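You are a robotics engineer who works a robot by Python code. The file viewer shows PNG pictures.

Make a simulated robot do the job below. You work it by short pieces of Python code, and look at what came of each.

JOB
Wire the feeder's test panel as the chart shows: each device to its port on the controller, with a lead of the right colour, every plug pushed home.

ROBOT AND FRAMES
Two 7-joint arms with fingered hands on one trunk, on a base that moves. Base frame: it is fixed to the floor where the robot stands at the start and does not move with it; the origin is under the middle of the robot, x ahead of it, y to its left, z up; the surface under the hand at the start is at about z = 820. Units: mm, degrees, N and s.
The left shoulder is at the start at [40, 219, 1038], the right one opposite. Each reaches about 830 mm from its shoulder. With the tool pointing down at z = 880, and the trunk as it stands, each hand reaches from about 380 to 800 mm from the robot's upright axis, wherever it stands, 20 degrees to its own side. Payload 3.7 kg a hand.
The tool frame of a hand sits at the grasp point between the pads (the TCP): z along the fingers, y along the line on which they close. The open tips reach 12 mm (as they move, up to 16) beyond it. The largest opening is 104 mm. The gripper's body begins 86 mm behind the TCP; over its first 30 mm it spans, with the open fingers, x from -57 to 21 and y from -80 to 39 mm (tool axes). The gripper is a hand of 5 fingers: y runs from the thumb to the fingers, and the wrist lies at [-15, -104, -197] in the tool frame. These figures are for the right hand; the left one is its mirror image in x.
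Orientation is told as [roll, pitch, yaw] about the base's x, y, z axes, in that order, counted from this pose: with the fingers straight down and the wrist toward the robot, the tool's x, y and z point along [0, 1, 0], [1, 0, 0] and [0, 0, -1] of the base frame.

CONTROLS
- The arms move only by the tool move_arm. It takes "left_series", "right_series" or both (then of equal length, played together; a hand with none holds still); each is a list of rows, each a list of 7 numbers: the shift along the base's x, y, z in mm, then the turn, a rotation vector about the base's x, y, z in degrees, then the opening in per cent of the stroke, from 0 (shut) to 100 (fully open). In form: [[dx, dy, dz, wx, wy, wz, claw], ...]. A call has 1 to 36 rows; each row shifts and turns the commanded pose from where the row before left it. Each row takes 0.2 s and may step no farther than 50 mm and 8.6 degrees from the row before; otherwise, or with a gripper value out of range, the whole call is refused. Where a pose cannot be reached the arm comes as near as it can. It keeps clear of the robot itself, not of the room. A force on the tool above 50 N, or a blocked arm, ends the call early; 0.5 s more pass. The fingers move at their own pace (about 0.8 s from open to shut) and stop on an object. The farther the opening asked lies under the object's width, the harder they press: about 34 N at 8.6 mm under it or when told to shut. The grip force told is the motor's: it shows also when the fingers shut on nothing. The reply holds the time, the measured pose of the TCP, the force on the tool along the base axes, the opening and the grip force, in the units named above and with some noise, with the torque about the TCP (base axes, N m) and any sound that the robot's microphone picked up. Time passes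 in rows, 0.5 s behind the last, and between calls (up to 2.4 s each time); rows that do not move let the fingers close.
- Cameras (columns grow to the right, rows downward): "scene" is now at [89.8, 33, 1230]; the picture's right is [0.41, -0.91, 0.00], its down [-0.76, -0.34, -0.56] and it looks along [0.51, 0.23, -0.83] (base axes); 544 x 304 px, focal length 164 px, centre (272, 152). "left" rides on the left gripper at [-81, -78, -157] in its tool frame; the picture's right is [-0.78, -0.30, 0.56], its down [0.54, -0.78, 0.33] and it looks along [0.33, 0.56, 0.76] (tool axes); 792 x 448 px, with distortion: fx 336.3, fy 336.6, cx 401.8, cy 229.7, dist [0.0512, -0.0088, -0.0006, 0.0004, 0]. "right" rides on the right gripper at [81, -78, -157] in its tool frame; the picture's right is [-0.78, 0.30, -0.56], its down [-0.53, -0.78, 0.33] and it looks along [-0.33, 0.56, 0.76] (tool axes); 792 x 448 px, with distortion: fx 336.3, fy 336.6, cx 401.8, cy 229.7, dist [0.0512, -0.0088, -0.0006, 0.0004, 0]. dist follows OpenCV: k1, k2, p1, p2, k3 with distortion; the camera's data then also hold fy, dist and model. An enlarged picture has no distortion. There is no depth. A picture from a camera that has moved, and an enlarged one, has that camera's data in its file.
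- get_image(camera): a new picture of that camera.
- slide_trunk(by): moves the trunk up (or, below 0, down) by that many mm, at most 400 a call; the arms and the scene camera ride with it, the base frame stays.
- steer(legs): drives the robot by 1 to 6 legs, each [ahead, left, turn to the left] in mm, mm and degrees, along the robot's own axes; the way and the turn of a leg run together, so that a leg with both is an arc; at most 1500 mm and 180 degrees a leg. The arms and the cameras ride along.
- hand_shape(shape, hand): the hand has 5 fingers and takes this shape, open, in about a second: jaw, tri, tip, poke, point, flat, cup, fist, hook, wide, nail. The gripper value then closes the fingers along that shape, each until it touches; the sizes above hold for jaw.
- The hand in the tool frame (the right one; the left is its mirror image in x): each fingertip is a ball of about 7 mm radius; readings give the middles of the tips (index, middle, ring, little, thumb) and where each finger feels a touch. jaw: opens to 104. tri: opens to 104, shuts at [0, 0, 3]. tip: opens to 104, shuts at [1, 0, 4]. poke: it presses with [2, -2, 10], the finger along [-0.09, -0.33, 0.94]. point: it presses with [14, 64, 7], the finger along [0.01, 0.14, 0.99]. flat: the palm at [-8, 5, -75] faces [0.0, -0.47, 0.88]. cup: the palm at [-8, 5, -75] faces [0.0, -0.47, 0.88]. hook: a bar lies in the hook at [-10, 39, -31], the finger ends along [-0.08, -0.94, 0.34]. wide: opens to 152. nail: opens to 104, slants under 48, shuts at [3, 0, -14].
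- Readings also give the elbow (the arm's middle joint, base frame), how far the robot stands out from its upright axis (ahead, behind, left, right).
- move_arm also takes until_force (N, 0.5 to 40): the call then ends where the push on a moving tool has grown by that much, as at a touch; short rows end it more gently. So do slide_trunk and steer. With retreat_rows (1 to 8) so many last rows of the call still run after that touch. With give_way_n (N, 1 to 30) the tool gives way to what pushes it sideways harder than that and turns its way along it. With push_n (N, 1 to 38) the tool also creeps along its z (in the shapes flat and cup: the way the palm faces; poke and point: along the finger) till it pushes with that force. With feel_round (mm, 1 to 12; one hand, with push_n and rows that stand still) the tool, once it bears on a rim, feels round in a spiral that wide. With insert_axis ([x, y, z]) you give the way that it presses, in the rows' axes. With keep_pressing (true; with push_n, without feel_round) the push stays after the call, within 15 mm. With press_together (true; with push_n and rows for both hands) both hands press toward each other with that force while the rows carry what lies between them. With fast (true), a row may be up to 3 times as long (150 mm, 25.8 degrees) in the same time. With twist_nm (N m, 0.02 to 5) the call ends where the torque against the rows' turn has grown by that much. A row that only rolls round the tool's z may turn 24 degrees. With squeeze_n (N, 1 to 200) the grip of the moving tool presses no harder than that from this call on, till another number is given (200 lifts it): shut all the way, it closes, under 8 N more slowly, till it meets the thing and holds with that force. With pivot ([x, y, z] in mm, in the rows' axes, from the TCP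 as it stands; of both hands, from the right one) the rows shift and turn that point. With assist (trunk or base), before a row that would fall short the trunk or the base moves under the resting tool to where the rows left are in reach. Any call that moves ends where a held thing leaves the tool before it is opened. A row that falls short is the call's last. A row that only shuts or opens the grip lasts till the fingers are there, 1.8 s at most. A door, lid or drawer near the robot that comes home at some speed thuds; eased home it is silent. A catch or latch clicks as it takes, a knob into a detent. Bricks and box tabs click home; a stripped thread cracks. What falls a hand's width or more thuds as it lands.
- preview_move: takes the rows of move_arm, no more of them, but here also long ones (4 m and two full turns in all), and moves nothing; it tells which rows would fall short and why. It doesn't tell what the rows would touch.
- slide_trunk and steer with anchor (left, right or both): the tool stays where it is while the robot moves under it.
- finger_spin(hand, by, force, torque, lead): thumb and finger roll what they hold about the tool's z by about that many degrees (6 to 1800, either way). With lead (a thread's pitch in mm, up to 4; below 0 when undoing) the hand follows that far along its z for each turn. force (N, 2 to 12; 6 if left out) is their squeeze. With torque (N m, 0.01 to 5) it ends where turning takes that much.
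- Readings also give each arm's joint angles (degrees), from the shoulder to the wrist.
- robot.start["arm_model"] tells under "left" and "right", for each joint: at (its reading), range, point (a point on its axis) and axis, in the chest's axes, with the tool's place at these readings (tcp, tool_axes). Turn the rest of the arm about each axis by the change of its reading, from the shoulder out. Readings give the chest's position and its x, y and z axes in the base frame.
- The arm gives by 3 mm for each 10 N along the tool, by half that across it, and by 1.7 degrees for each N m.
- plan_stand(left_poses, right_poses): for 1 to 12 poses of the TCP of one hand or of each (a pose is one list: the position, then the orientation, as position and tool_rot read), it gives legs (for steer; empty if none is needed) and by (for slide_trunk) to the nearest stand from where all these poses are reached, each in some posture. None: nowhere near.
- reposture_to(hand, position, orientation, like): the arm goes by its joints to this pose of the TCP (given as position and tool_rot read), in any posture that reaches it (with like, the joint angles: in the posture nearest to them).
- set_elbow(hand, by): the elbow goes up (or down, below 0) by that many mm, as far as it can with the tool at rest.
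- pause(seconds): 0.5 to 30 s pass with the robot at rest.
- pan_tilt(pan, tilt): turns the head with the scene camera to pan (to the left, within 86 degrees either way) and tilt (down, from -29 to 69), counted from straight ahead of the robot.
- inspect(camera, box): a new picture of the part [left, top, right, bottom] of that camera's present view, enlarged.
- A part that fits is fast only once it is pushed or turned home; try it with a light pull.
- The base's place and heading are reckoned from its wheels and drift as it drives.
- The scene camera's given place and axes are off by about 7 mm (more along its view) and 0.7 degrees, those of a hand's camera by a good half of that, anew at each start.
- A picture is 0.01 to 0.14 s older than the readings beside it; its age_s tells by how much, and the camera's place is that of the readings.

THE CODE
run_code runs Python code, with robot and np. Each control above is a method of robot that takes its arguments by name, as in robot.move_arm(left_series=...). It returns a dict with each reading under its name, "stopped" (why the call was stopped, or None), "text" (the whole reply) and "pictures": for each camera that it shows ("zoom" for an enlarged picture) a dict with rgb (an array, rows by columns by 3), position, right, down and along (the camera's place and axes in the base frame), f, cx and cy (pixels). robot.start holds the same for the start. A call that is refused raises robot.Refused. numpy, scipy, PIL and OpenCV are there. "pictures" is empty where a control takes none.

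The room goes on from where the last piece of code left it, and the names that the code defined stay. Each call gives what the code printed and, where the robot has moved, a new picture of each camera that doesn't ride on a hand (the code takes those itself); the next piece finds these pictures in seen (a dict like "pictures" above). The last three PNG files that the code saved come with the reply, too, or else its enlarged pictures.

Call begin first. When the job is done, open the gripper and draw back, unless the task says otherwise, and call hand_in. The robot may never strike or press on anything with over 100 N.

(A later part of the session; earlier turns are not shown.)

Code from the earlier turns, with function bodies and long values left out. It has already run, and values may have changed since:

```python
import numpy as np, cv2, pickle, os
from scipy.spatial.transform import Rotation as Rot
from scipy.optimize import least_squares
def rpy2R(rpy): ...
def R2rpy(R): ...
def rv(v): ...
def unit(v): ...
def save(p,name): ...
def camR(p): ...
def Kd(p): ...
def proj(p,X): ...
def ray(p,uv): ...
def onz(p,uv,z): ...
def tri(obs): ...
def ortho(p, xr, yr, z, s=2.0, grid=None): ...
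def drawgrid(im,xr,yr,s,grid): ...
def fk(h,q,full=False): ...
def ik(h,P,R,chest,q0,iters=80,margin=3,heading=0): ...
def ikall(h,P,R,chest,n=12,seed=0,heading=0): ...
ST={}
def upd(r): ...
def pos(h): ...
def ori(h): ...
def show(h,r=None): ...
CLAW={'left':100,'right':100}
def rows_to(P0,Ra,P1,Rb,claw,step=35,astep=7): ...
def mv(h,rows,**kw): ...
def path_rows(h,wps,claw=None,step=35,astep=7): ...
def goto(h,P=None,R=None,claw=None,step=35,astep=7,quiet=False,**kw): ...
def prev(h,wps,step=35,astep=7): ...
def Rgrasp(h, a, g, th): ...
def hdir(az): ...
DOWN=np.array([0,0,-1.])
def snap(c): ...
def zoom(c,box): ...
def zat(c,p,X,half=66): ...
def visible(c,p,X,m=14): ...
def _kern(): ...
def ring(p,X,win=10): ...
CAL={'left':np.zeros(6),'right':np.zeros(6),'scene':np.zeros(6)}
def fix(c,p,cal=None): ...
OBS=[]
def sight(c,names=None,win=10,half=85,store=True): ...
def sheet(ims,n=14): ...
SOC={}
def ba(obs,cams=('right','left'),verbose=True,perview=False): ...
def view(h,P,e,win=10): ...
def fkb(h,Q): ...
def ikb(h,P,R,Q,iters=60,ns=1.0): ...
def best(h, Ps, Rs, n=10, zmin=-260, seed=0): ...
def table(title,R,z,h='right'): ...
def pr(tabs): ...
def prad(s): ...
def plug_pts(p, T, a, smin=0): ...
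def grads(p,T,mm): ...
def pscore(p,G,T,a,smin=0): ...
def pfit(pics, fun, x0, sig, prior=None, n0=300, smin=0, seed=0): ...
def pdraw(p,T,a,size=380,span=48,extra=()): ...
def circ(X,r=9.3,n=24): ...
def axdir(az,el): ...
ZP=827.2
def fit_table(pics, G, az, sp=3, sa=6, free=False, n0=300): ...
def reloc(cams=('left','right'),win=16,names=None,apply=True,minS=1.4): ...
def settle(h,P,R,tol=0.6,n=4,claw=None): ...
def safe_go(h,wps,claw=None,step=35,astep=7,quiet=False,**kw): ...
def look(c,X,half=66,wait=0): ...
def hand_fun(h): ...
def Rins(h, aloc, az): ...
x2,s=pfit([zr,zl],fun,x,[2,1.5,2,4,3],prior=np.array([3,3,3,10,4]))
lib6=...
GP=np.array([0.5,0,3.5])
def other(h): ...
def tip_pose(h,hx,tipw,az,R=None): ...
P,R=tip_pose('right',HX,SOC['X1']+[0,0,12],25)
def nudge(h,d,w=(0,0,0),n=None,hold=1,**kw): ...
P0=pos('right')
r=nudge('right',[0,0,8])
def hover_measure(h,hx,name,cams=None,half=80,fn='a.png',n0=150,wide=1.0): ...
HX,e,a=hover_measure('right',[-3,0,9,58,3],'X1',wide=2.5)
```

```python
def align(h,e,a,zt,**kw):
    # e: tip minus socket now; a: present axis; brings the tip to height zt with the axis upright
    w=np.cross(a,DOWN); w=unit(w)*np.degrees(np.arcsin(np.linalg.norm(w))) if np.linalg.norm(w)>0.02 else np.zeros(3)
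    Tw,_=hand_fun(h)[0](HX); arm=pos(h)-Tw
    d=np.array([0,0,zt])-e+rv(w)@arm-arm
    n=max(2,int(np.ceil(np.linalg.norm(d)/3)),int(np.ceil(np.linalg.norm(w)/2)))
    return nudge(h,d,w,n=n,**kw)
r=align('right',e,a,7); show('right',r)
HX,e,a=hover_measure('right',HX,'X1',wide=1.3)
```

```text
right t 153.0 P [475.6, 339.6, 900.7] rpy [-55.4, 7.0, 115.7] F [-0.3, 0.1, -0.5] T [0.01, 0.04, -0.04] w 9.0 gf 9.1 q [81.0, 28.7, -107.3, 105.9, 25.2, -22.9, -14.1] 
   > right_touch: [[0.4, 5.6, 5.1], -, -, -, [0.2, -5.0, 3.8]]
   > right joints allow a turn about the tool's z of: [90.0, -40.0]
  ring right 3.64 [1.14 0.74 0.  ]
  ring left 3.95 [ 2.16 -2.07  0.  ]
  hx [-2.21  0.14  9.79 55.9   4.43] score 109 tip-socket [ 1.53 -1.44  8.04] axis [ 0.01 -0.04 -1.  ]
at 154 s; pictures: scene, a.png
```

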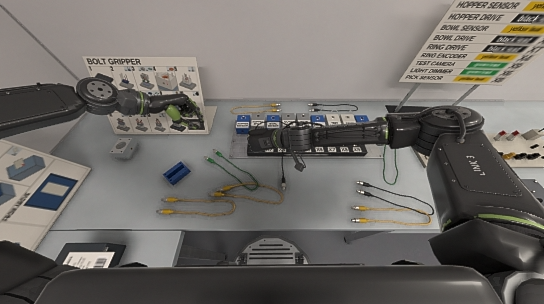

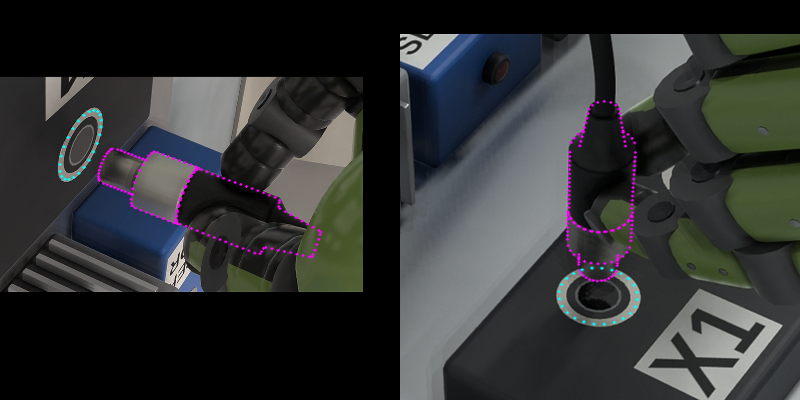

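```python
Ptar=pos('right')-e   # TCP place with the tip at the socket's mouth
r=nudge('right',Ptar+[0,0,4]-pos('right')); print(pos('right')-Ptar)
r=nudge('right',Ptar+[0,0,2]-pos('right')); print(pos('right')-Ptar)
d=Ptar+[0,0,-12]-pos('right')
r=nudge('right',d,n=10,hold=0,until_force=3); show('right',r); print(pos('right')-Ptar)
upd(robot.pause(seconds=0.6)); show('right'); print(pos('right')-Ptar)
S=SOC['X1']
save(np.concatenate([look('right',S+[0,0,18],80)['rgb'],look('left',S+[0,0,18],70)['rgb']],1),'a.png')
```

```text
[ 0.23 -2.54  4.74]
[-0.17  1.96  0.24]
right t 156.9 P [474.9, 342.8, 888.8] rpy [-55.3, 7.0, 115.5] F [0.3, -0.5, -0.2] T [-0.02, 0.04, 0.01] w 7.2 gf 15.4 q [78.5, 28.2, -106.5, 105.0, 23.2, -23.2, -14.1] STOP:stopped in row 7 (right hand): the force on the tool changed by as much as was asked; the commanded pose now lies on the row's line, as far along as the tool got
   > right joints allow a turn about the tool's z of: [90.0, -40.0]
   > stopped in row 7 (right hand): the force on the tool changed by as much as was asked; the commanded pose now lies on the row's line, as far along as the tool got
[ 0.83  1.66 -3.76]
right t 157.8 P [474.8, 343.1, 889.2] rpy [-55.3, 7.0, 115.6] F [1.0, -0.1, 0.1] T [0.01, 0.0, -0.01] w 0.1 gf 19.8 q [78.5, 28.2, -106.5, 105.0, 23.2, -23.2, -14.1] 
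[ 0.73  1.96 -3.36]
at 158 s; pictures: scene, a.png
```

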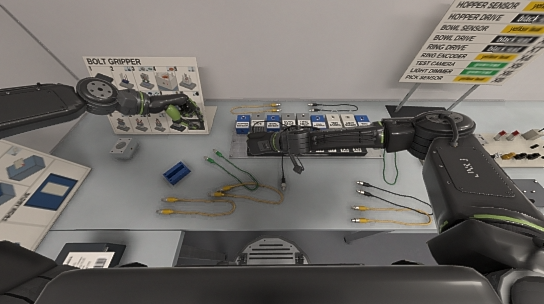

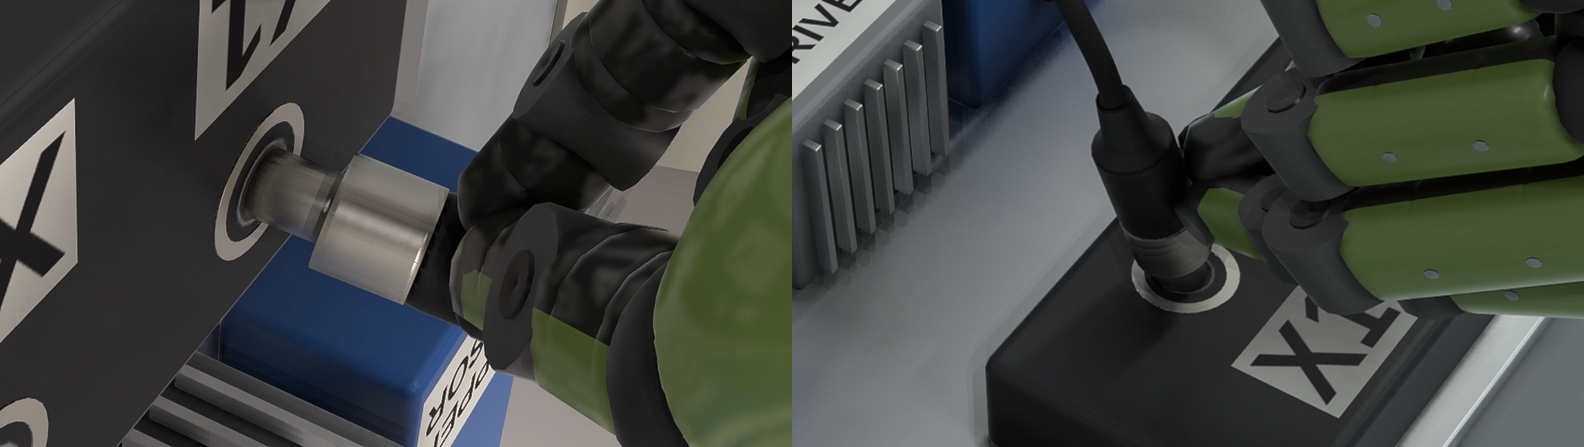

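```python
def sock_fit(name,cams,x0=(0,0,-3,0,0),sig=(1,1,2,6,6),fn='a.png',n0=400,half=80,smin=0,dl=None,quiet=False):
    S=SOC[name]; pics=[]
    for c in cams:
        z=look(c,S+[0,0,22],half if c!='scene' else 45)
        if dl is not None and c in dl: d=np.array(dl[c])
        else:
            Xn,s,im=ring(z,S,win=4); d=Xn-S
            if not quiet: print('  ring',c,round(s,2),d)
            if s<0.3: d=d*0
        z=dict(z); z['position']=z['position']-d; pics.append(z)
    def fun(x): return S+x[:3],unit([-np.tan(np.radians(x[3])),-np.tan(np.radians(x[4])),-1])
    x,s=pfit(pics,fun,x0,sig,prior=np.array(sig)*2.0,n0=n0,smin=smin)
    T,a=fun(x); print('  tip-socket',x[:3],'lean x,y',x[3:],'score %.0f'%s)
    if fn: save(np.concatenate([pdraw(z,T,a,400,span=50,extra=[circ(S)]) for z in pics],1),fn)
    return T,a
T,a=sock_fit('X1',['right','left'],x0=(0,0,-1,12,3),dl={'right':[1.1,0.7,0],'left':[2.15,-2.05,0]})
G=T-34*a+[1.1,0.7,0]; print('grasp point in the tool frame',ori('right').T@(G-pos('right')),ori('right').T@a)
```

```text
tip-socket [ 0.46 -1.13 -1.67] lean x,y [ 9.23 13.14] score 96
grasp point in the tool frame [-6.08  0.45 14.55] [ 0.93 -0.02  0.36]
at 158 s; pictures: a.png
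```

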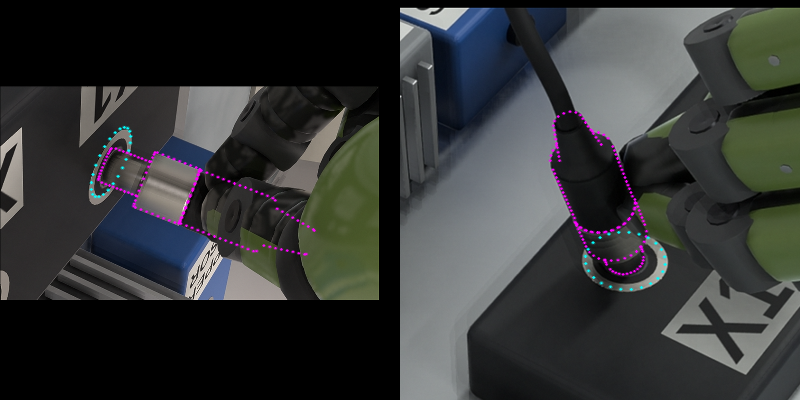

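```python
r=mv('right',[[0,0,0,0,0,0,27]]*2,squeeze_n=16); show('right',r)
Rn=Rgrasp('right',a,unit(hdir(45)-a*(hdir(45)@a)),52)
print(R2rpy(Rn),np.degrees(Rot.from_matrix(Rn@ori('right').T).magnitude()))
# keep the present pinch line, only pitch
yv=ori('right')[:,1]; gv=unit(np.cross(a,yv)); Rn=Rgrasp('right',a,gv,52)
print(gv,R2rpy(Rn),np.degrees(Rot.from_matrix(Rn@ori('right').T).magnitude()))
Pn=G-Rn@GP+1.5*gv; print(Pn,Pn-pos('right'))
r=safe_go('right',[(Pn,Rn)],step=3,astep=3)
upd(robot.pause(seconds=0.6))
T,a=sock_fit('X1',['right','left'],x0=(0.5,-1,-1.7,9,13),dl={'right':[1.1,0.7,0],'left':[2.15,-2.05,0]})
G=T-34*a+[1.1,0.7,0]; print('grasp point in the tool frame',ori('right').T@(G-pos('right')),ori('right').T@a)
```

```text
right t 159.3 P [474.8, 343.1, 889.1] rpy [-55.3, 7.0, 115.6] F [-0.1, 0.4, -0.7] T [0.0, -0.02, -0.03] w 28.3 gf 0.0 q [78.5, 28.2, -106.5, 105.0, 23.2, -23.2, -14.1] 
   > right joints allow a turn about the tool's z of: [90.0, -40.0]
[-36.38   2.87 135.  ] 26.164973821297938
[ 0.89  0.39 -0.24] [-38.2    7.93 115.83] 17.096975638107164
[488.24 350.01 888.57] [13.44  6.91 -0.53]
right t 161.5 P [486.2, 351.7, 888.2] rpy [-38.4, 8.3, 116.0] F [0.0, -0.4, 0.1] T [0.02, -0.01, -0.02] w 28.3 gf 0.0 q [103.5, 11.7, -131.4, 94.2, 68.1, -7.8, -20.7] 
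   > right joints allow a turn about the tool's z of: [130.0, 0.0]
   elbow [353.3, 5.6, 1244.5]
  tip-socket [ 0.91 -1.2  -5.14] lean x,y [13.96 27.38] score 36
grasp point in the tool frame [-0.22  4.51 10.95] [ 0.87 -0.18  0.46]
at 162 s; pictures: scene, a.png
```

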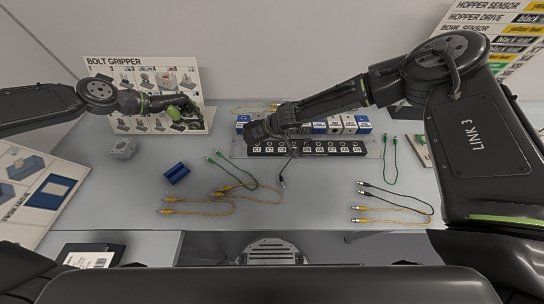

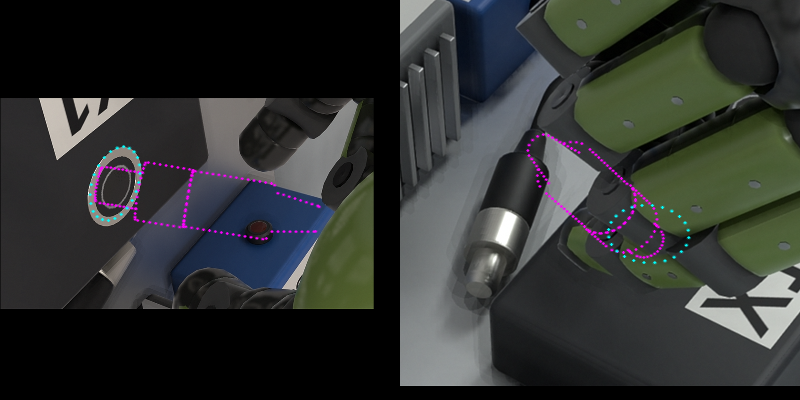

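```python
safe_go('right',[(pos('right')+[-25,-12,60],None),([440,200,1020],rpy2R([10,-5,30]))],step=25)
upd(robot.pause(seconds=0.6))
pl=fix('left',snap('left')); pr_=fix('right',snap('right'))
save(np.concatenate([pl['rgb'],pr_['rgb']],1),'a.png')
save(look('scene',[470,270,830],70),'b.png')
```

```text
right t 166.6 P [441.4, 197.9, 1019.1] rpy [9.8, -4.8, 29.9] F [-1.1, -1.1, 0.9] T [0.03, 0.0, 0.02] w 28.3 gf 0.0 q [101.4, 50.3, -100.6, 123.2, 64.7, -51.6, 62.1] 
   > right joints allow a turn about the tool's z of: [130.0, -210.0]
   elbow [274.6, -184.7, 1226.0]
at 167 s; pictures: scene, a.png, b.png
```

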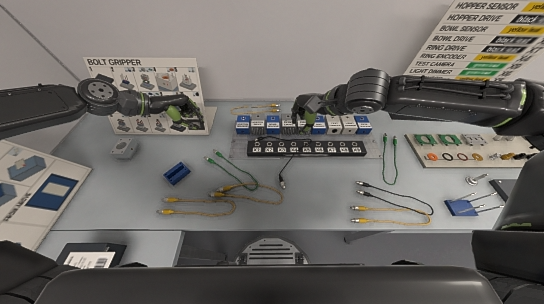

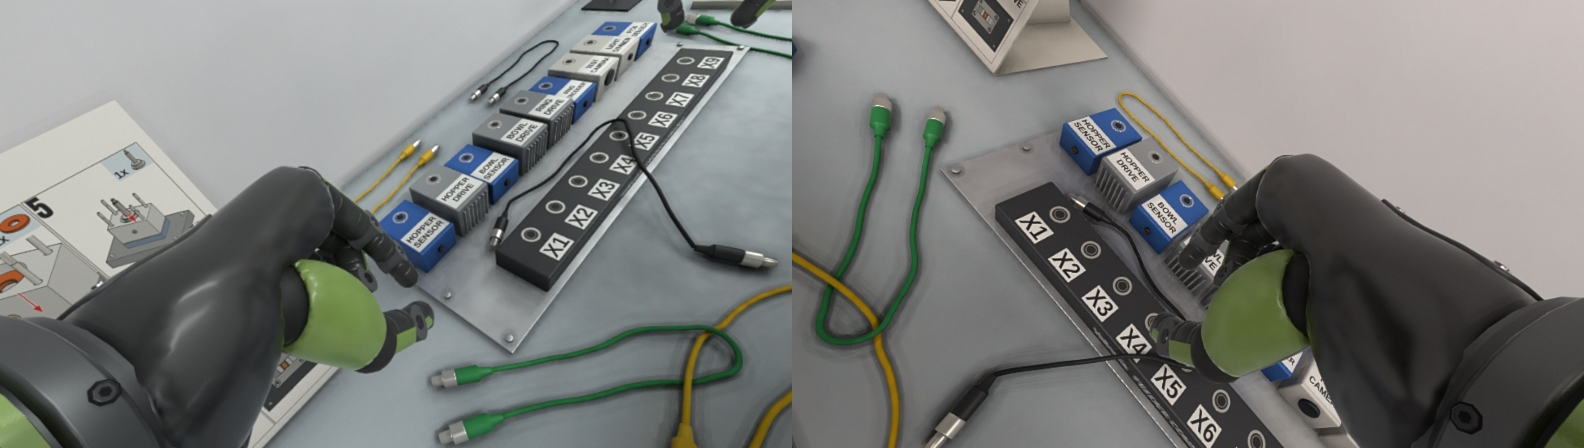

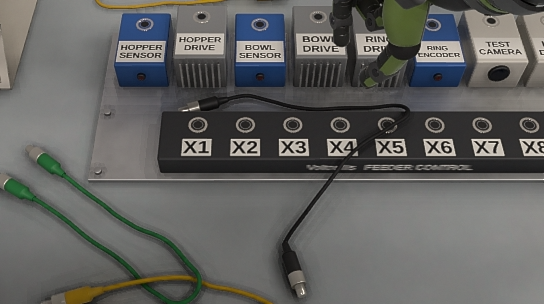

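```python
safe_go('right',[([480,260,990],Rgrasp('right',DOWN,hdir(25),52))],claw=24)
upd(robot.pause(seconds=1)); P0=pos('right'); cmd=np.zeros(3)
def t(d,n=1,hold=0,**kw):
    global cmd
    b=pos('right'); t0=ST['time']; r=nudge('right',d,n=n,hold=hold,**kw); cmd=cmd+d; m=pos('right')
    upd(robot.pause(seconds=0.7))
    print('cmd',np.array(d,float),'moved',m-b,'then',pos('right')-m,'meas-cmdsum',pos('right')-P0-cmd,'chest',ST['chest position'],'dt %.1f'%(r['time']-t0))
for d in ([0,0,0],[0,0,0],[0,2,0],[0,2,0],[0,-2,0],[0,-2,0],[1,0,0],[1,0,0],[0,0,-3],[0,0,-3],[0,0,-3],[0,0,3]): t(d)
for d in ([0,0,-9],[0,0,9],[2,2,-9],[-2,-2,9]): t(d,n=6,hold=3)
```

```text
right t 170.7 P [480.9, 258.2, 991.3] rpy [-51.8, -0.3, 115.1] F [0.0, 0.2, 0.2] T [0.02, 0.03, 0.0] w 24.5 gf 0.0 q [109.3, 40.6, -126.2, 114.7, 36.8, -4.7, -4.9] 
   > right joints allow a turn about the tool's z of: [130.0, -20.0]
   elbow [297.8, -145.5, 1258.3]
cmd [0. 0. 0.] moved [ 0.  -0.1  0. ] then [ 0.1  0.  -0.1] meas-cmdsum [ 0.1 -0.1 -0.1] chest [-17.5, 244.4, 1183.5] dt 0.2
cmd [0. 0. 0.] moved [0.  0.  0.1] then [0. 0. 0.] meas-cmdsum [ 0.1 -0.1  0. ] chest [-17.5, 244.4, 1183.5] dt 0.3
cmd [0. 2. 0.] moved [ 0.2  2.8 -0.7] then [-0.1  0.1  0. ] meas-cmdsum [ 0.2  0.8 -0.7] chest [-17.5, 244.4, 1183.5] dt 0.6
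cmd [0. 2. 0.] moved [-0.5  2.  -0.1] then [-0.1  0.2  0. ] meas-cmdsum [-0.4  1.  -0.8] chest [-17.5, 244.4, 1183.5] dt 0.4
cmd [ 0. -2.  0.] moved [ 0.7 -2.7 -0.2] then [ 0.2 -0.1  0. ] meas-cmdsum [ 0.5  0.2 -1. ] chest [-17.5, 244.4, 1183.5] dt 0.6
cmd [ 0. -2.  0.] moved [-0.6 -0.4  0.4] then [0.1 0.  0.1] meas-cmdsum [ 0.   1.8 -0.5] chest [-17.5, 244.4, 1183.5] dt 0.6
cmd [1. 0. 0.] moved [ 0.   0.  -0.1] then [-0.1  0.   0. ] meas-cmdsum [-1.1  1.8 -0.6] chest [-17.5, 244.4, 1183.5] dt 0.3
cmd [1. 0. 0.] moved [ 0.5  0.  -0.3] then [-0.2  0.1  0. ] meas-cmdsum [-1.8  1.9 -0.9] chest [-17.5, 244.4, 1183.5] dt 0.4
cmd [ 0.  0. -3.] moved [ 2.5 -1.2 -2.8] then [-0.1  0.   0. ] meas-cmdsum [ 0.6  0.7 -0.7] chest [-17.5, 244.4, 1183.5] dt 0.6
cmd [ 0.  0. -3.] moved [-1.2  0.5 -2.9] then [-0.1  0.   0.1] meas-cmdsum [-0.7  1.2 -0.5] chest [-17.5, 244.4, 1183.5] dt 0.6
cmd [ 0.  0. -3.] moved [ 0.   0.2 -2.9] then [0.  0.  0.2] meas-cmdsum [-0.7  1.4 -0.2] chest [-17.5, 244.4, 1183.5] dt 0.5
cmd [0. 0. 3.] moved [0.4 0.1 2. ] then [-0.2  0.1 -0.5] meas-cmdsum [-0.5  1.6 -1.7] chest [-17.5, 244.4, 1183.5] dt 0.5
cmd [ 0.  0. -9.] moved [-0.8  0.  -7.7] then [0.1 0.  0.1] meas-cmdsum [-1.2  1.6 -0.3] chest [-17.5, 244.4, 1183.5] dt 1.9
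cmd [0. 0. 9.] moved [-1.   0.5  7.7] then [ 0.   0.  -0.1] meas-cmdsum [-2.2  2.1 -1.7] chest [-17.5, 244.4, 1183.5] dt 1.9
cmd [ 2.  2. -9.] moved [ 2.8  2.1 -8.9] then [ 0.  -0.1  0.1] meas-cmdsum [-1.4  2.1 -1.5] chest [-17.5, 244.4, 1183.5] dt 1.9
cmd [-2. -2.  9.] moved [-1.2 -2.6  9.4] then [ 0.   0.  -0.1] meas-cmdsum [-0.6  1.5 -1.2] chest [-17.5, 244.4, 1183.5] dt 1.9
at 196 s; pictures: scene
```

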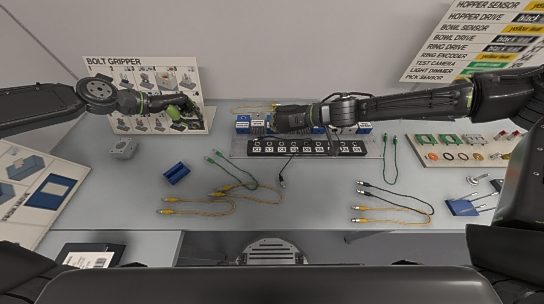

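```python
lib7 = r'''
CMD={}
def resync(h=None):
    for k in ([h] if h else ['left','right']): CMD[k]=[pos(k),ori(k)]
def mv(h,rows,blend=0.3,**kw):
    r=None
    for i in range(0,len(rows),36):
        ch=rows[i:i+36]; P0=CMD[h][0].copy()
        r=upd(robot.move_arm(**{h+'_series':ch},**kw)); CLAW[h]=ch[-1][6]
        P,R=CMD[h]
        for row in ch: P=P+row[:3]; R=rv(row[3:6])@R
        if r['stopped'] or 'push_n' in kw or 'give_way_n' in kw or 'out of reach' in r['text']:
            d=P-P0
            if r['stopped'] and 'until_force' in kw and np.linalg.norm(d)>1 and not('push_n' in kw or 'give_way_n' in kw):
                u=unit(d); CMD[h]=[P0+u*((pos(h)-P0)@u),ori(h)]
            else: resync(h)
            if r['stopped']: break
        else:
            e=pos(h)-P; w=Rot.from_matrix(ori(h)@R.T).as_rotvec(degrees=True)
            b=blend if np.abs(np.array(ch)[:,:6]).sum()>1.5 else 0
            if np.linalg.norm(e)>5 and b: print('   (tracking off by',e,')'); b=1
            CMD[h]=[P+b*e,rv(b*w)@R]
    return r
def path_rows(h,wps,claw=None,step=35,astep=7):
    claw=CLAW[h] if claw is None else claw
    P,R=CMD[h]; rows=[]
    for P1,R1 in wps:
        P1=P if P1 is None else np.asarray(P1,float); R1=R if R1 is None else R1
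        rows+=rows_to(P,R,P1,R1,claw,step,astep); P,R=P1,R1
    return rows
def grip(h,c,n=2,**kw): return mv(h,[[0,0,0,0,0,0,c]]*n,**kw)
def line(h,P,R=None,step=3,astep=2,hold=1,**kw):
    c=CLAW[h]; return mv(h,path_rows(h,[(P,R)],c,step,astep)+[[0,0,0,0,0,0,c]]*hold,**kw)
'''
open('lib7.py','w').write(lib7); exec(lib7); resync()
ims=[[],[]]
for sh,cs in (('tip',[24,13]),('nail',[24,13])):
    upd(robot.hand_shape(shape=sh,hand='right'))
    for c in cs:
        r=grip('right',c); upd(robot.pause(seconds=0.5)); print(sh,c,ST['right_grip_width'],ST['right_fingertips'])
        X=pos('right')+ori('right')@[0,0,-10]
        for k,cam in enumerate(('right','left')):
            z=look(cam,X,80); im=pdraw(z,X+26*DOWN,DOWN*1.0,380,span=40) if False else None
            u=proj(z,X)[0]; ppm=z['f']/((X-z['position'])@z['along']); kk=380/(80*ppm)
            ims[k].append(cv2.warpAffine(np.ascontiguousarray(z['rgb']),np.array([[kk,0,190-kk*u[0]],[0,kk,190-kk*u[1]]]),(380,380),flags=cv2.INTER_CUBIC))
save(np.concatenate([np.concatenate(i,1) for i in ims],0),'a.png')
```

```text
tip 24 23.9 [[0.4, 19.7, 3.2], [-9.3, -4.4, -46.8], [-24.8, -6.9, -54.9], [-36.9, -8.1, -62.4], [0.5, -19.6, 3.1]]
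tip 13 12.4 [[-0.4, 13.6, 4.1], [-8.9, -4.6, -46.4], [-25.0, -7.2, -56.2], [-36.1, -8.6, -61.6], [0.2, -14.8, 3.4]]
nail 24 25.7 [[3.3, 20.3, -13.8], [-8.9, -4.6, -46.4], [-24.6, -7.4, -55.0], [-36.9, -8.3, -61.6], [1.8, -19.8, -15.5]]
nail 13 12.8 [[2.7, 13.4, -12.6], [-8.5, -4.1, -48.3], [-24.6, -7.4, -55.0], [-35.8, -7.1, -62.4], [2.7, -15.0, -14.0]]
at 208 s; pictures: scene, a.png
```

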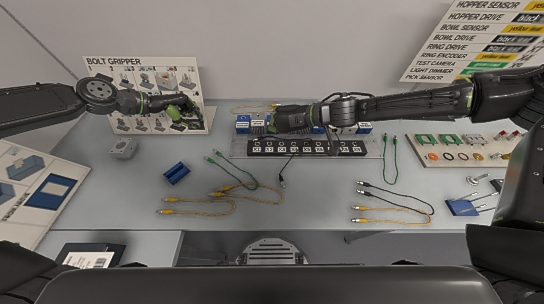

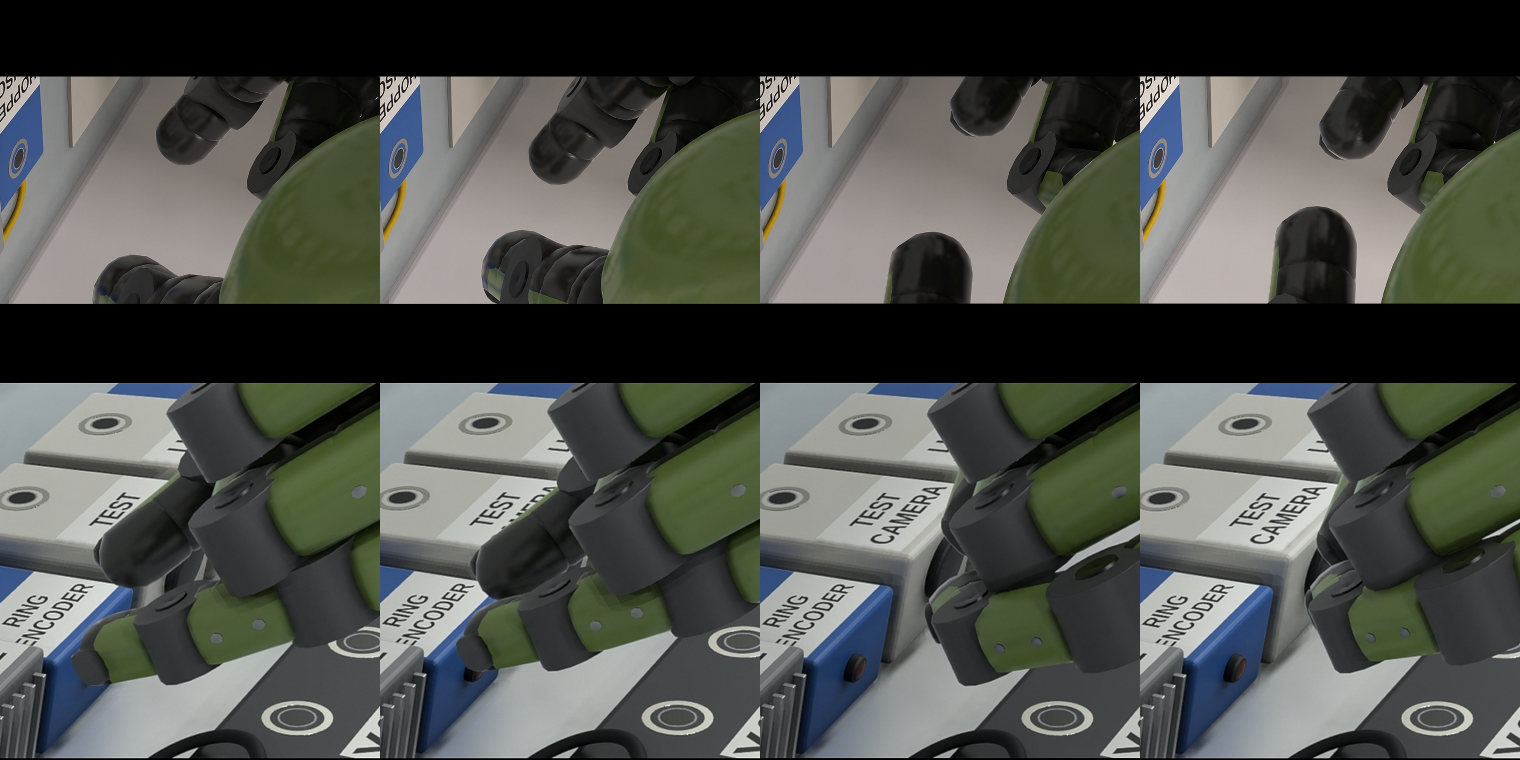

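```python
upd(robot.hand_shape(shape='tip',hand='right')); grip('right',22)
# calibrate the head camera against the socket rings
def cal_scene(win=12):
    CAL['scene']=CAL['scene']*1.0; n0=len(OBS)
    o,ims=sight('scene',win=win,half=50); ob=[k for k in OBS[n0:] if k['s']>1.0]; del OBS[n0:]
    return ob,ims
safe_go('right',[([400,120,1060],rpy2R([10,0,60]))])
upd(robot.pause(seconds=0.5))
ob,ims=cal_scene()
def solve_scene(ob):
    def res(c):
        v=np.array([rv(c[3:]).T@(o['R'].T@(SOC[o['nm']]-o['P'])-c[:3]) for o in ob]); N=np.array([o['n'] for o in ob])
        return np.r_[((v[:,:2]/v[:,2:]-N)*v[:,2:]).ravel()/0.5,c[:3]/6,c[3:]/0.7]
    s=least_squares(res,np.zeros(6),loss='soft_l1'); print('scene cal',s.x,len(ob),np.median(np.abs(res(s.x)[:-6]))*0.5); CAL['scene']=s.x
solve_scene(ob)
zs=look('scene',[300,205,827],45); zl=look('left',[300,205,827],70) ; zr=look('right',[300,205,827],70)
save(np.concatenate([ortho(z,(240,380),(130,280),ZP,3,20) for z in (zs,zl,zr)],1),'a.png')
```

```text
right t 216.6 P [400.0, 119.0, 1062.0] rpy [9.9, 0.1, 60.1] F [-0.2, 0.1, -0.2] T [0.01, 0.0, 0.0] w 21.5 gf 0.0 q [74.0, 59.9, -56.5, 116.6, 99.9, -73.8, 3.3] 
   > right joints allow a turn about the tool's z of: [190.0, -170.0]
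   elbow [233.3, -223.1, 1150.1]
scene cal [ 2.7  -7.   -8.66 -0.62  0.39  0.44] 16 0.07833000694967746
at 217 s; pictures: scene, a.png
```

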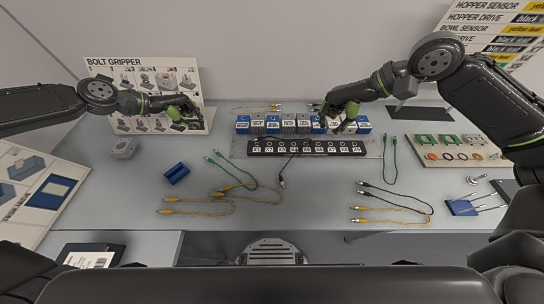

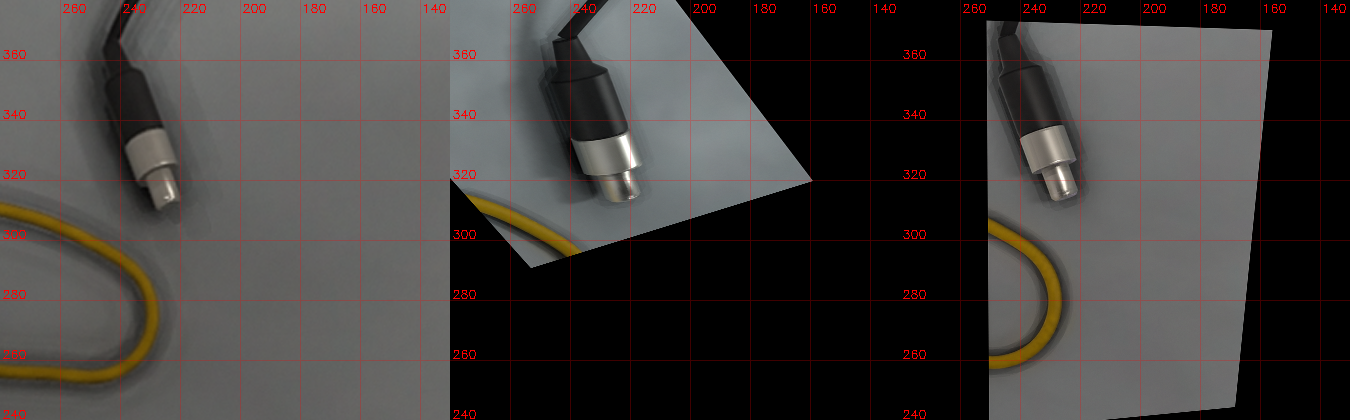

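```python
T,a,x,s=fit_table([zl,zr,zs],[345,234],199,free=True); print(x,s)
def Rpick(h,a,th=50,roll=6):
    a=unit(a); g=unit(DOWN-a*(DOWN@a)); R=Rgrasp(h,a,g,th)
    w=np.cross(R[:,1],g)   # turns the index side (tool +y) down
    return rv(unit(w)*roll)@R
Rp=Rpick('right',hdir(x[3])); G=T-34*a; Pg=G-Rp@GP; print(Pg,R2rpy(Rp),Rp[:,1])
print(prev('right',[(Pg+[0,0,120],Rp),(Pg,Rp)])['text'])
def chestframe(P,R=None):
    Rc=np.array(ST['chest axes']).T; p=Rc.T@(np.asarray(P)-ST['chest position'])
    return p if R is None else (p,Rc.T@R)
def reach(h,P,R,n=30):
    p,r=chestframe(P,R); mg,Q,pts=best(h,[p],[r],n=n); Rc=np.array(ST['chest axes']).T
    print('margin %.0f'%mg[0],'q',Q[0].round(0),'elbow',(Rc@pts[0,3]+ST['chest position']).round(0),'wrist',(Rc@pts[0,5]+ST['chest position']).round(0)); return Q[0]
reach('right',Pg,Rp)
save(np.concatenate([pdraw(z,T,a,300) for z in (zl,zr,zs)],1),'a.png')
```

```text
[344.96 235.63 829.33 200.36  -0.84] 167.38285727400483
[348.28 237.12 831.69] [ 40.     6.   110.36] [-0.35  0.93 -0.1 ]
every row is in reach
right fingertips at the last pose, as now bent (base frame): [[339.0, 252.0, 827.0], [382.0, 248.0, 863.0], [401.0, 252.0, 859.0], [413.0, 255.0, 857.0], [353.0, 217.0, 831.0]]
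margin 35 q [  75.   16. -105.   64.  -47.   80.  128.] elbow [ 344.  -12. 1099.] wrist [509. 202. 983.]
at 217 s; pictures: scene, a.png
```

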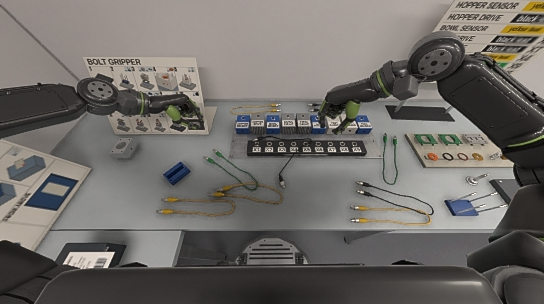

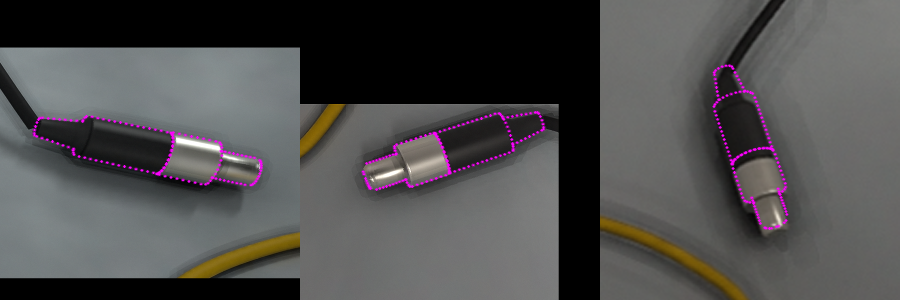

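```python
ZP=828.5
def hover_plug(h,G,az,th=50,roll=6,dz=42,via=(),op=22,sp=2.5,sa=4,zp=None):
    Rp=Rpick(h,hdir(az),th,roll); G=np.array([G[0],G[1],ZP]); Pg=G-Rp@GP
    safe_go(h,list(via)+[(Pg+[0,0,dz+35],Rp),(Pg+[0,0,dz],Rp)],claw=op,step=25,quiet=True)
    upd(robot.pause(seconds=0.5))
    z=look(h,G,95)
    T,a,x,s=fit_table([z],G,az,sp=sp,sa=sa); print('plug',x,'score %.0f'%s,'q',ST[h+'_joint angles'],'elbow',ST[h+'_elbow'])
    return T,a,pdraw(z,T,a,380)
def take(h,T,a,th=50,roll=6,sq=18,press=1.0,lift=25,sg=34):
    Rp=Rpick(h,a,th,roll); Pg=T-sg*a-Rp@GP
    line(h,Pg+[0,0,14],Rp,step=8,astep=3,hold=0)
    r=line(h,Pg+[0,0,-5],Rp,step=2.5,hold=0,until_force=2.5)
    print('touch at',pos(h),'rel',pos(h)-Pg,bool(r['stopped']),r.get(h+'_touch'))
    if pos(h)[2]-Pg[2]>5: raise RuntimeError('touched too early')
    if press: nudge(h,[0,0,-press],n=1,hold=1)
    print('F',ST[h+'_wrist_force'],ST.get(h+'_touch'))
    r=grip(h,0,n=4,squeeze_n=sq); print('closed',r[h+'_grip_width'],r[h+'_gripper_force'],r.get(h+'_touch'),r[h+'_wrist_force'])
    r=nudge(h,[0,0,lift],n=max(2,int(lift/5)),hold=1); print('lifted',r[h+'_grip_width'],r[h+'_gripper_force'],r[h+'_fingertips'][0],r[h+'_fingertips'][4],r['stopped'])
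def inhand(h,hx,cams=None,wide=1.0,size=380):
    cams=cams or [h]; upd(robot.pause(seconds=0.5))
    fun,loc=hand_fun(h); T,a=fun(np.array(hx,float))
    pics=[look(c,T-26*a,80 if c!='scene' else 45) for c in cams]
    pri=(np.array([3,1.5,3,8,3]) if len(cams)>1 else np.array([2.5,0.5,2.5,8,3]))*wide
    x,s=pfit(pics,fun,hx,np.array([1.5,0.7,1.5,4,2])*wide,prior=pri,n0=int(200*wide**2))
    T,a=fun(x); Tl,al=loc(x); ft=np.array(ST[h+'_fingertips']); mid=0.5*(ft[0]+ft[4]); g=unit(np.array([0,0,1.])-al*al[2])
    print('in hand',x,'score %.0f'%s,'outward %.1f'%((x[:3]-mid)@g),'held at %.1f'%((Tl-mid)@al),'w',ST[h+'_grip_width'],'gf',ST[h+'_gripper_force'])
    return x,[pdraw(z,T,a,size) for z in pics]
T,a,im=hover_plug('right',[345,235.6],200.4)
save(im,'a.png')
take('right',T,a)
HX,ims=inhand('right',[0,0.5,5,50,-4],cams=['right','left'])
save(np.concatenate([im]+ims,1),'a.png')
```

```text
plug [343.42 234.69 200.9 ] score 46 q [63.2, 18.2, -75.2, 70.4, 111.3, -95.0, -39.7] elbow [322.3, -28.7, 1053.8]
touch at [345.9 236.9 833.8] rel [-0.83  0.69  2.95] True [[-5.3, 18.7, 11.3], None, None, None, None]
F [-0.1, 0.0, 1.9] [[-5.1, 19.0, 11.4], None, None, None, None]
closed 7.3 18.6 [[-1.5, 4.3, 3.4], None, None, None, [-5.9, -4.7, 3.0]] [-1.7, 0.2, 8.6]
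lifted 0.0 11.5 [0.7, 7.8, 4.7] [1.1, -5.6, 2.7] stopped in row 4 (right hand): the held thing left the tool; the commanded pose is now the measured one
in hand [-8.34  0.5  10.91 48.04 -6.09] score 82 outward 11.4 held at 32.0 w 0.0 gf 18.0
at 228 s; pictures: scene, a.png
```

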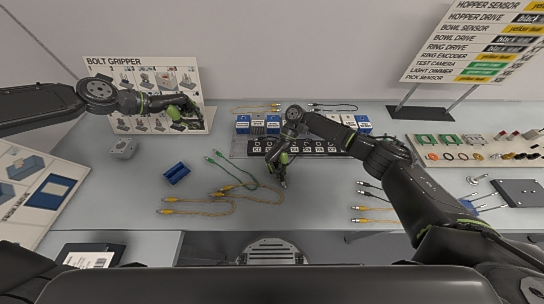

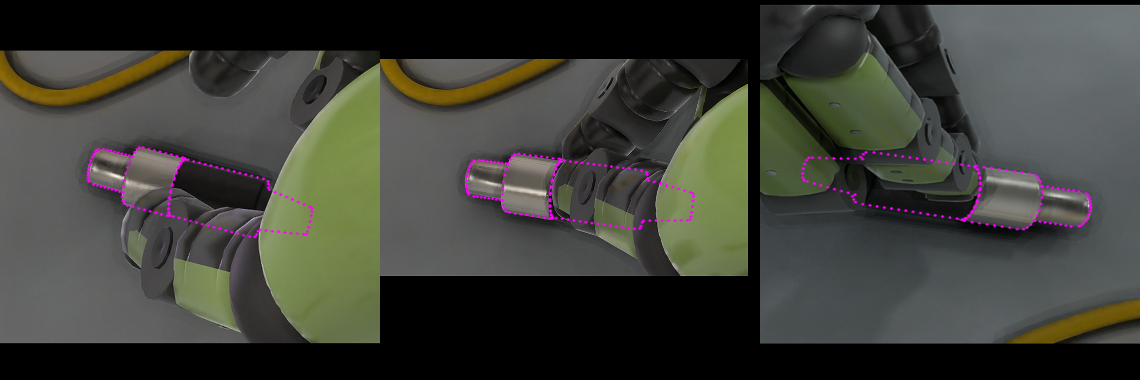

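```python
grip('right',24)
T,a,im=hover_plug('right',[344,235],200.4,roll=0,sp=4,sa=6)
def take(h,T,a,th=50,roll=0,sq=(6,16),press=4.0,lift=20,sg=34):
    Rp=Rpick(h,a,th,roll); Pg=T-sg*a-Rp@GP
    line(h,Pg+[0,0,14],Rp,step=8,astep=3,hold=0)
    r=line(h,Pg+[0,0,-6],Rp,step=2.5,hold=0,until_force=2.5)
    print('touch at',pos(h),'rel',pos(h)-Pg,bool(r['stopped']),r.get(h+'_touch'))
    if pos(h)[2]-Pg[2]>5: raise RuntimeError('touched too early')
    for k in range(4):
        upd(robot.pause(seconds=0.5))
        if ST[h+'_wrist_force'][2]>press-0.8: break
        nudge(h,[0,0,-1.0],n=1,hold=1)
    print('pressed',pos(h),'F',ST[h+'_wrist_force'],ST.get(h+'_touch'),ST[h+'_fingertips'][0],ST[h+'_fingertips'][4])
    for q in sq:
        r=grip(h,0,n=4,squeeze_n=q); print('closed',q,r[h+'_grip_width'],r[h+'_gripper_force'],r.get(h+'_touch'),r[h+'_wrist_force'],pos(h))
    r=nudge(h,[0,0,lift],n=max(2,int(lift/5)),hold=1); print('lifted',r[h+'_grip_width'],r[h+'_gripper_force'],r[h+'_fingertips'][0],r[h+'_fingertips'][4],r['stopped'])
take('right',T,a)
HX,ims=inhand('right',[0,0.5,5,50,0],cams=['right','left'])
save(np.concatenate([im]+ims,1),'a.png')
```

```text
plug [345.26 233.73 206.13] score 33 q [59.9, 19.0, -70.7, 69.7, 112.2, -95.8, -43.4] elbow [316.5, -32.2, 1037.2]
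touch at [348.6 235.5 831.4] rel [0.08 0.17 0.54] True None
pressed [349.1 234.6 831.5] F [-0.3, -2.1, 7.8] [[-5.1, 20.1, 11.1], None, None, None, [-5.2, -23.2, 12.4]] [0.3, 19.3, 4.2] [1.6, -21.1, 3.2]
closed 6 13.3 6.0 [[0.1, 5.8, 5.8], None, None, None, [-0.6, -10.8, 5.1]] [-0.4, -0.1, 3.5] [349.8 235.2 830.9]
closed 16 10.5 16.1 [[1.2, 6.2, 3.6], None, None, None, [1.0, -9.6, 4.5]] [-0.1, -0.3, 3.1] [349.8 235.4 831. ]
lifted 9.5 6.9 [1.3, 10.8, 4.7] [1.4, -14.0, 2.7] None
in hand [ 1.17  0.25  2.68 48.43 -2.15] score 104 outward -0.6 held at 33.1 w 9.5 gf 7.0
at 241 s; pictures: scene, a.png
```

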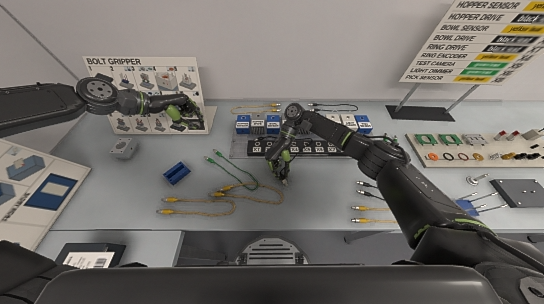

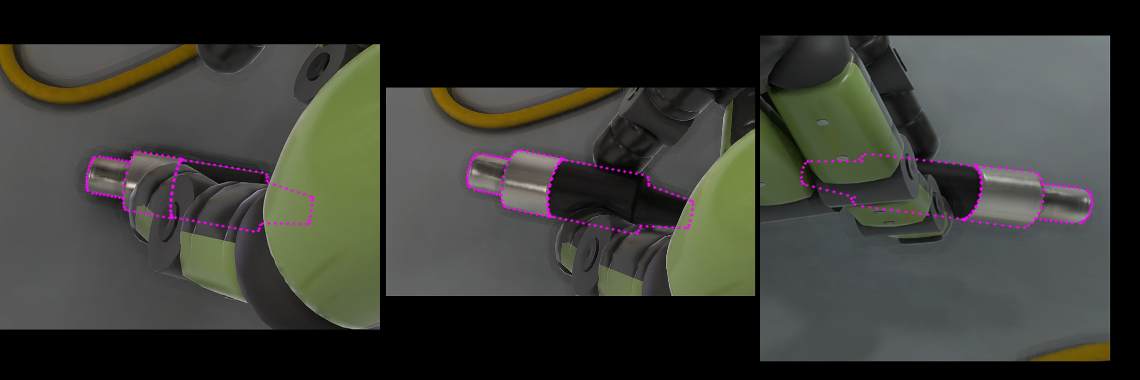

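```python
Tl,al=hand_fun('right')[1](HX)
Ri=Rins('right',al,35)
for wps in ([([360,220,930],None),([400,170,1100],Ri),([400,100,1300],Ri)],[([360,220,930],None),([400,170,1100],Ri),([380,-50,1250],Ri)],[([360,220,930],None),([400,170,1100],Rins('right',al,60)),([380,50,1290],Rins('right',al,60))]):
    print(prev('right',wps)['text'].split('\n')[0]); reach('right',*wps[-1])
```

```text
every row is in reach
margin 40 q [121.  66. -77. 104. -40.  70.  97.] elbow [ 188. -243. 1263.] wrist [ 345.  -67. 1438.]
every row is in reach
margin 36 q [ 18. 107.   5.  99. -17.  79.  61.] elbow [  58. -275. 1281.] wrist [ 325. -217. 1388.]
every row is in reach
margin 27 q [-22. 120.  44.  90.  -4.  88.  50.] elbow [ 143. -232. 1337.] wrist [ 400. -125. 1428.]
at 241 s; pictures: scene
```

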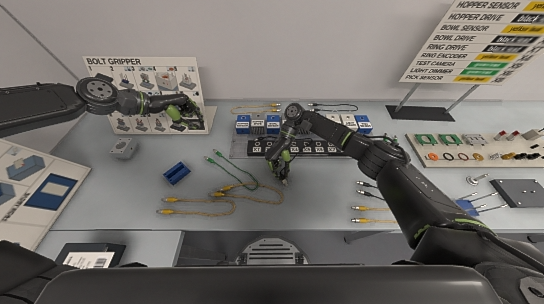

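```python
safe_go('right',[([360,220,930],None),([400,170,1100],Ri)],step=20,astep=5)
a1=look('scene',[450,200,900],110,0.5)
safe_go('right',[([390,120,1280],Ri)],step=15,astep=5)
a2=look('scene',[450,200,900],110,1.0)
save(np.concatenate([a1['rgb'],a2['rgb']],1),'a.png'); save(snap('left'),'l.png')
```

```text
right t 246.4 P [398.8, 168.2, 1101.1] rpy [-48.3, -2.1, 123.4] F [-1.2, 0.5, -0.2] T [-0.03, 0.0, -0.02] w 9.6 gf 7.5 q [55.5, 58.7, -36.1, 126.6, 104.1, -61.1, -75.2] 
   > right_touch: [[2.7, 6.2, 4.6], -, -, -, [1.5, -7.4, 2.5]]
   > right joints allow a turn about the tool's z of: [60.0, -170.0]
   elbow [215.0, -222.0, 1100.0]
right t 249.9 P [392.4, 119.8, 1279.0] rpy [-48.1, -2.1, 123.5] F [-0.1, -0.5, 0.0] T [-0.01, -0.01, 0.0] w 9.6 gf 6.5 q [83.6, 53.5, -29.6, 110.1, 119.5, -83.5, -66.0] 
   > right_touch: [[2.0, 6.0, 3.9], -, -, -, [2.4, -7.8, 3.1]]
   > right joints allow a turn about the tool's z of: [90.0, -140.0]
   elbow [258.5, -204.6, 1181.9]
at 253 s; pictures: scene, a.png, l.png
```

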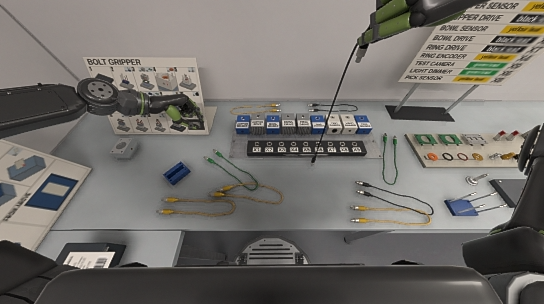

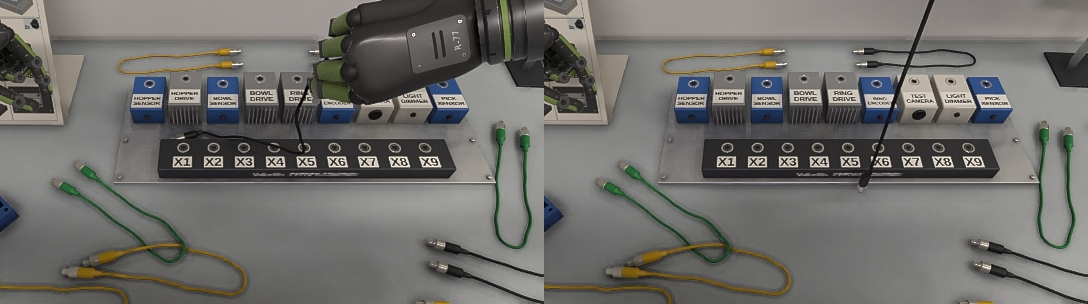

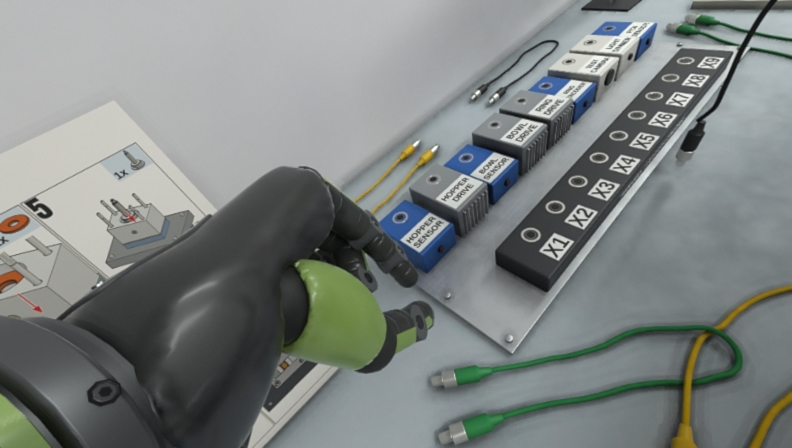

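```python
pl=fix('left',snap('left')); ps=fix('scene',seen['scene'])
Xh,e=tri([(pl,(683,162)),(ps,(313,163))]); print(Xh,e)
off=pos('right')-Xh
P1=np.array([345,185,822])+off
safe_go('right',[(P1+[0,0,25],None),(P1+[0,0,-3],None)],step=10)
upd(robot.pause(seconds=1))
safe_go('right',[(P1+[0,-60,-35],None),(P1+[0,-150,-120],None),(P1+[10,-170,-230],None)],step=12)
a1=look('scene',[400,150,900],110,0.5)
HX,ims=inhand('right',HX,size=304)
save(np.concatenate([a1['rgb']]+ims,1),'a.png')
```

```text
[431.99 109.56 816.57] [0.06 0.06]
right t 260.8 P [304.7, 196.3, 1281.2] rpy [-48.3, -2.1, 123.5] F [0.3, -0.5, -0.5] T [0.03, 0.0, 0.01] w 9.6 gf 6.7 q [92.9, 47.5, -33.9, 125.8, 114.8, -75.6, -42.8] 
   > right_touch: [[2.8, 5.6, 3.8], -, -, -, [2.5, -8.5, 3.1]]
   > right joints allow a turn about the tool's z of: [50.0, -160.0]
   elbow [276.2, -176.6, 1215.8]
right t 269.0 P [315.4, 25.7, 1054.3] rpy [-48.3, -2.1, 123.5] F [-0.7, 0.1, -1.0] T [0.01, 0.0, 0.0] w 8.5 gf 7.2 q [53.0, 108.1, -57.2, 133.5, 153.0, -48.1, -134.1] 
   > right_touch: [[1.0, 6.4, 3.9], -, -, -, [0.9, -7.9, 2.9]]
   > right joints allow a turn about the tool's z of: [60.0, -80.0]
   elbow [7.4, -283.3, 1240.8]
in hand [ 1.07  0.18  6.46 51.23 -2.6 ] score 66 outward 2.5 held at 35.7 w 8.5 gf 7.7
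at 270 s; pictures: scene, a.png
```

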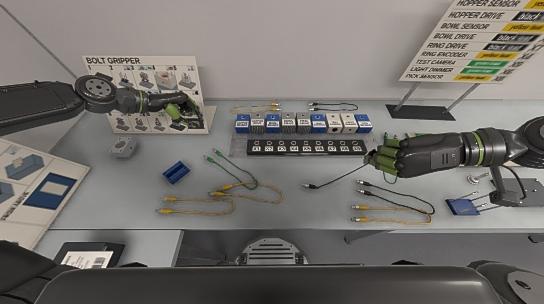

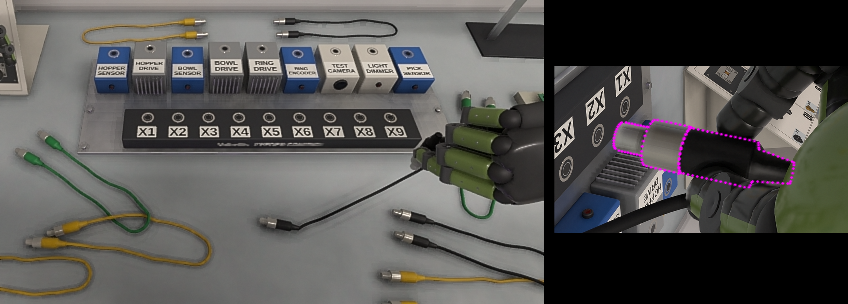

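```python
P,R=tip_pose('right',HX,SOC['X1']+[0,0,11],30)
safe_go('right',[([440,200,980],R),(P+[-10,-15,35],R),(P,R)],step=22)
HX,e,a=hover_measure('right',HX,'X1',wide=1.3); print(ST['right_grip_width'],ST['right_gripper_force'])
```

```text
right t 275.0 P [479.0, 339.9, 905.7] rpy [-51.3, -2.2, 118.1] F [0.1, -0.2, -0.5] T [0.01, 0.01, -0.01] w 5.3 gf 7.1 q [51.5, 29.6, -68.6, 101.4, 64.3, -34.6, -69.9] 
   > right_touch: [[0.0, 6.2, 4.0], -, -, -, [-0.4, -7.9, 3.9]]
   > right joints allow a turn about the tool's z of: [80.0, -220.0]
   elbow [280.9, -94.4, 1018.9]
  ring right 3.73 [ 0.62 -0.9   0.  ]
  ring left 4.64 [ 0.55 -1.02  0.  ]
  hx [ 1.   -0.65  6.28 51.62 -4.31] score 105 tip-socket [ 0.96 -1.44 12.24] axis [ 0.01 -0.03 -1.  ]
5.3 7.7
at 276 s; pictures: scene, a.png
```

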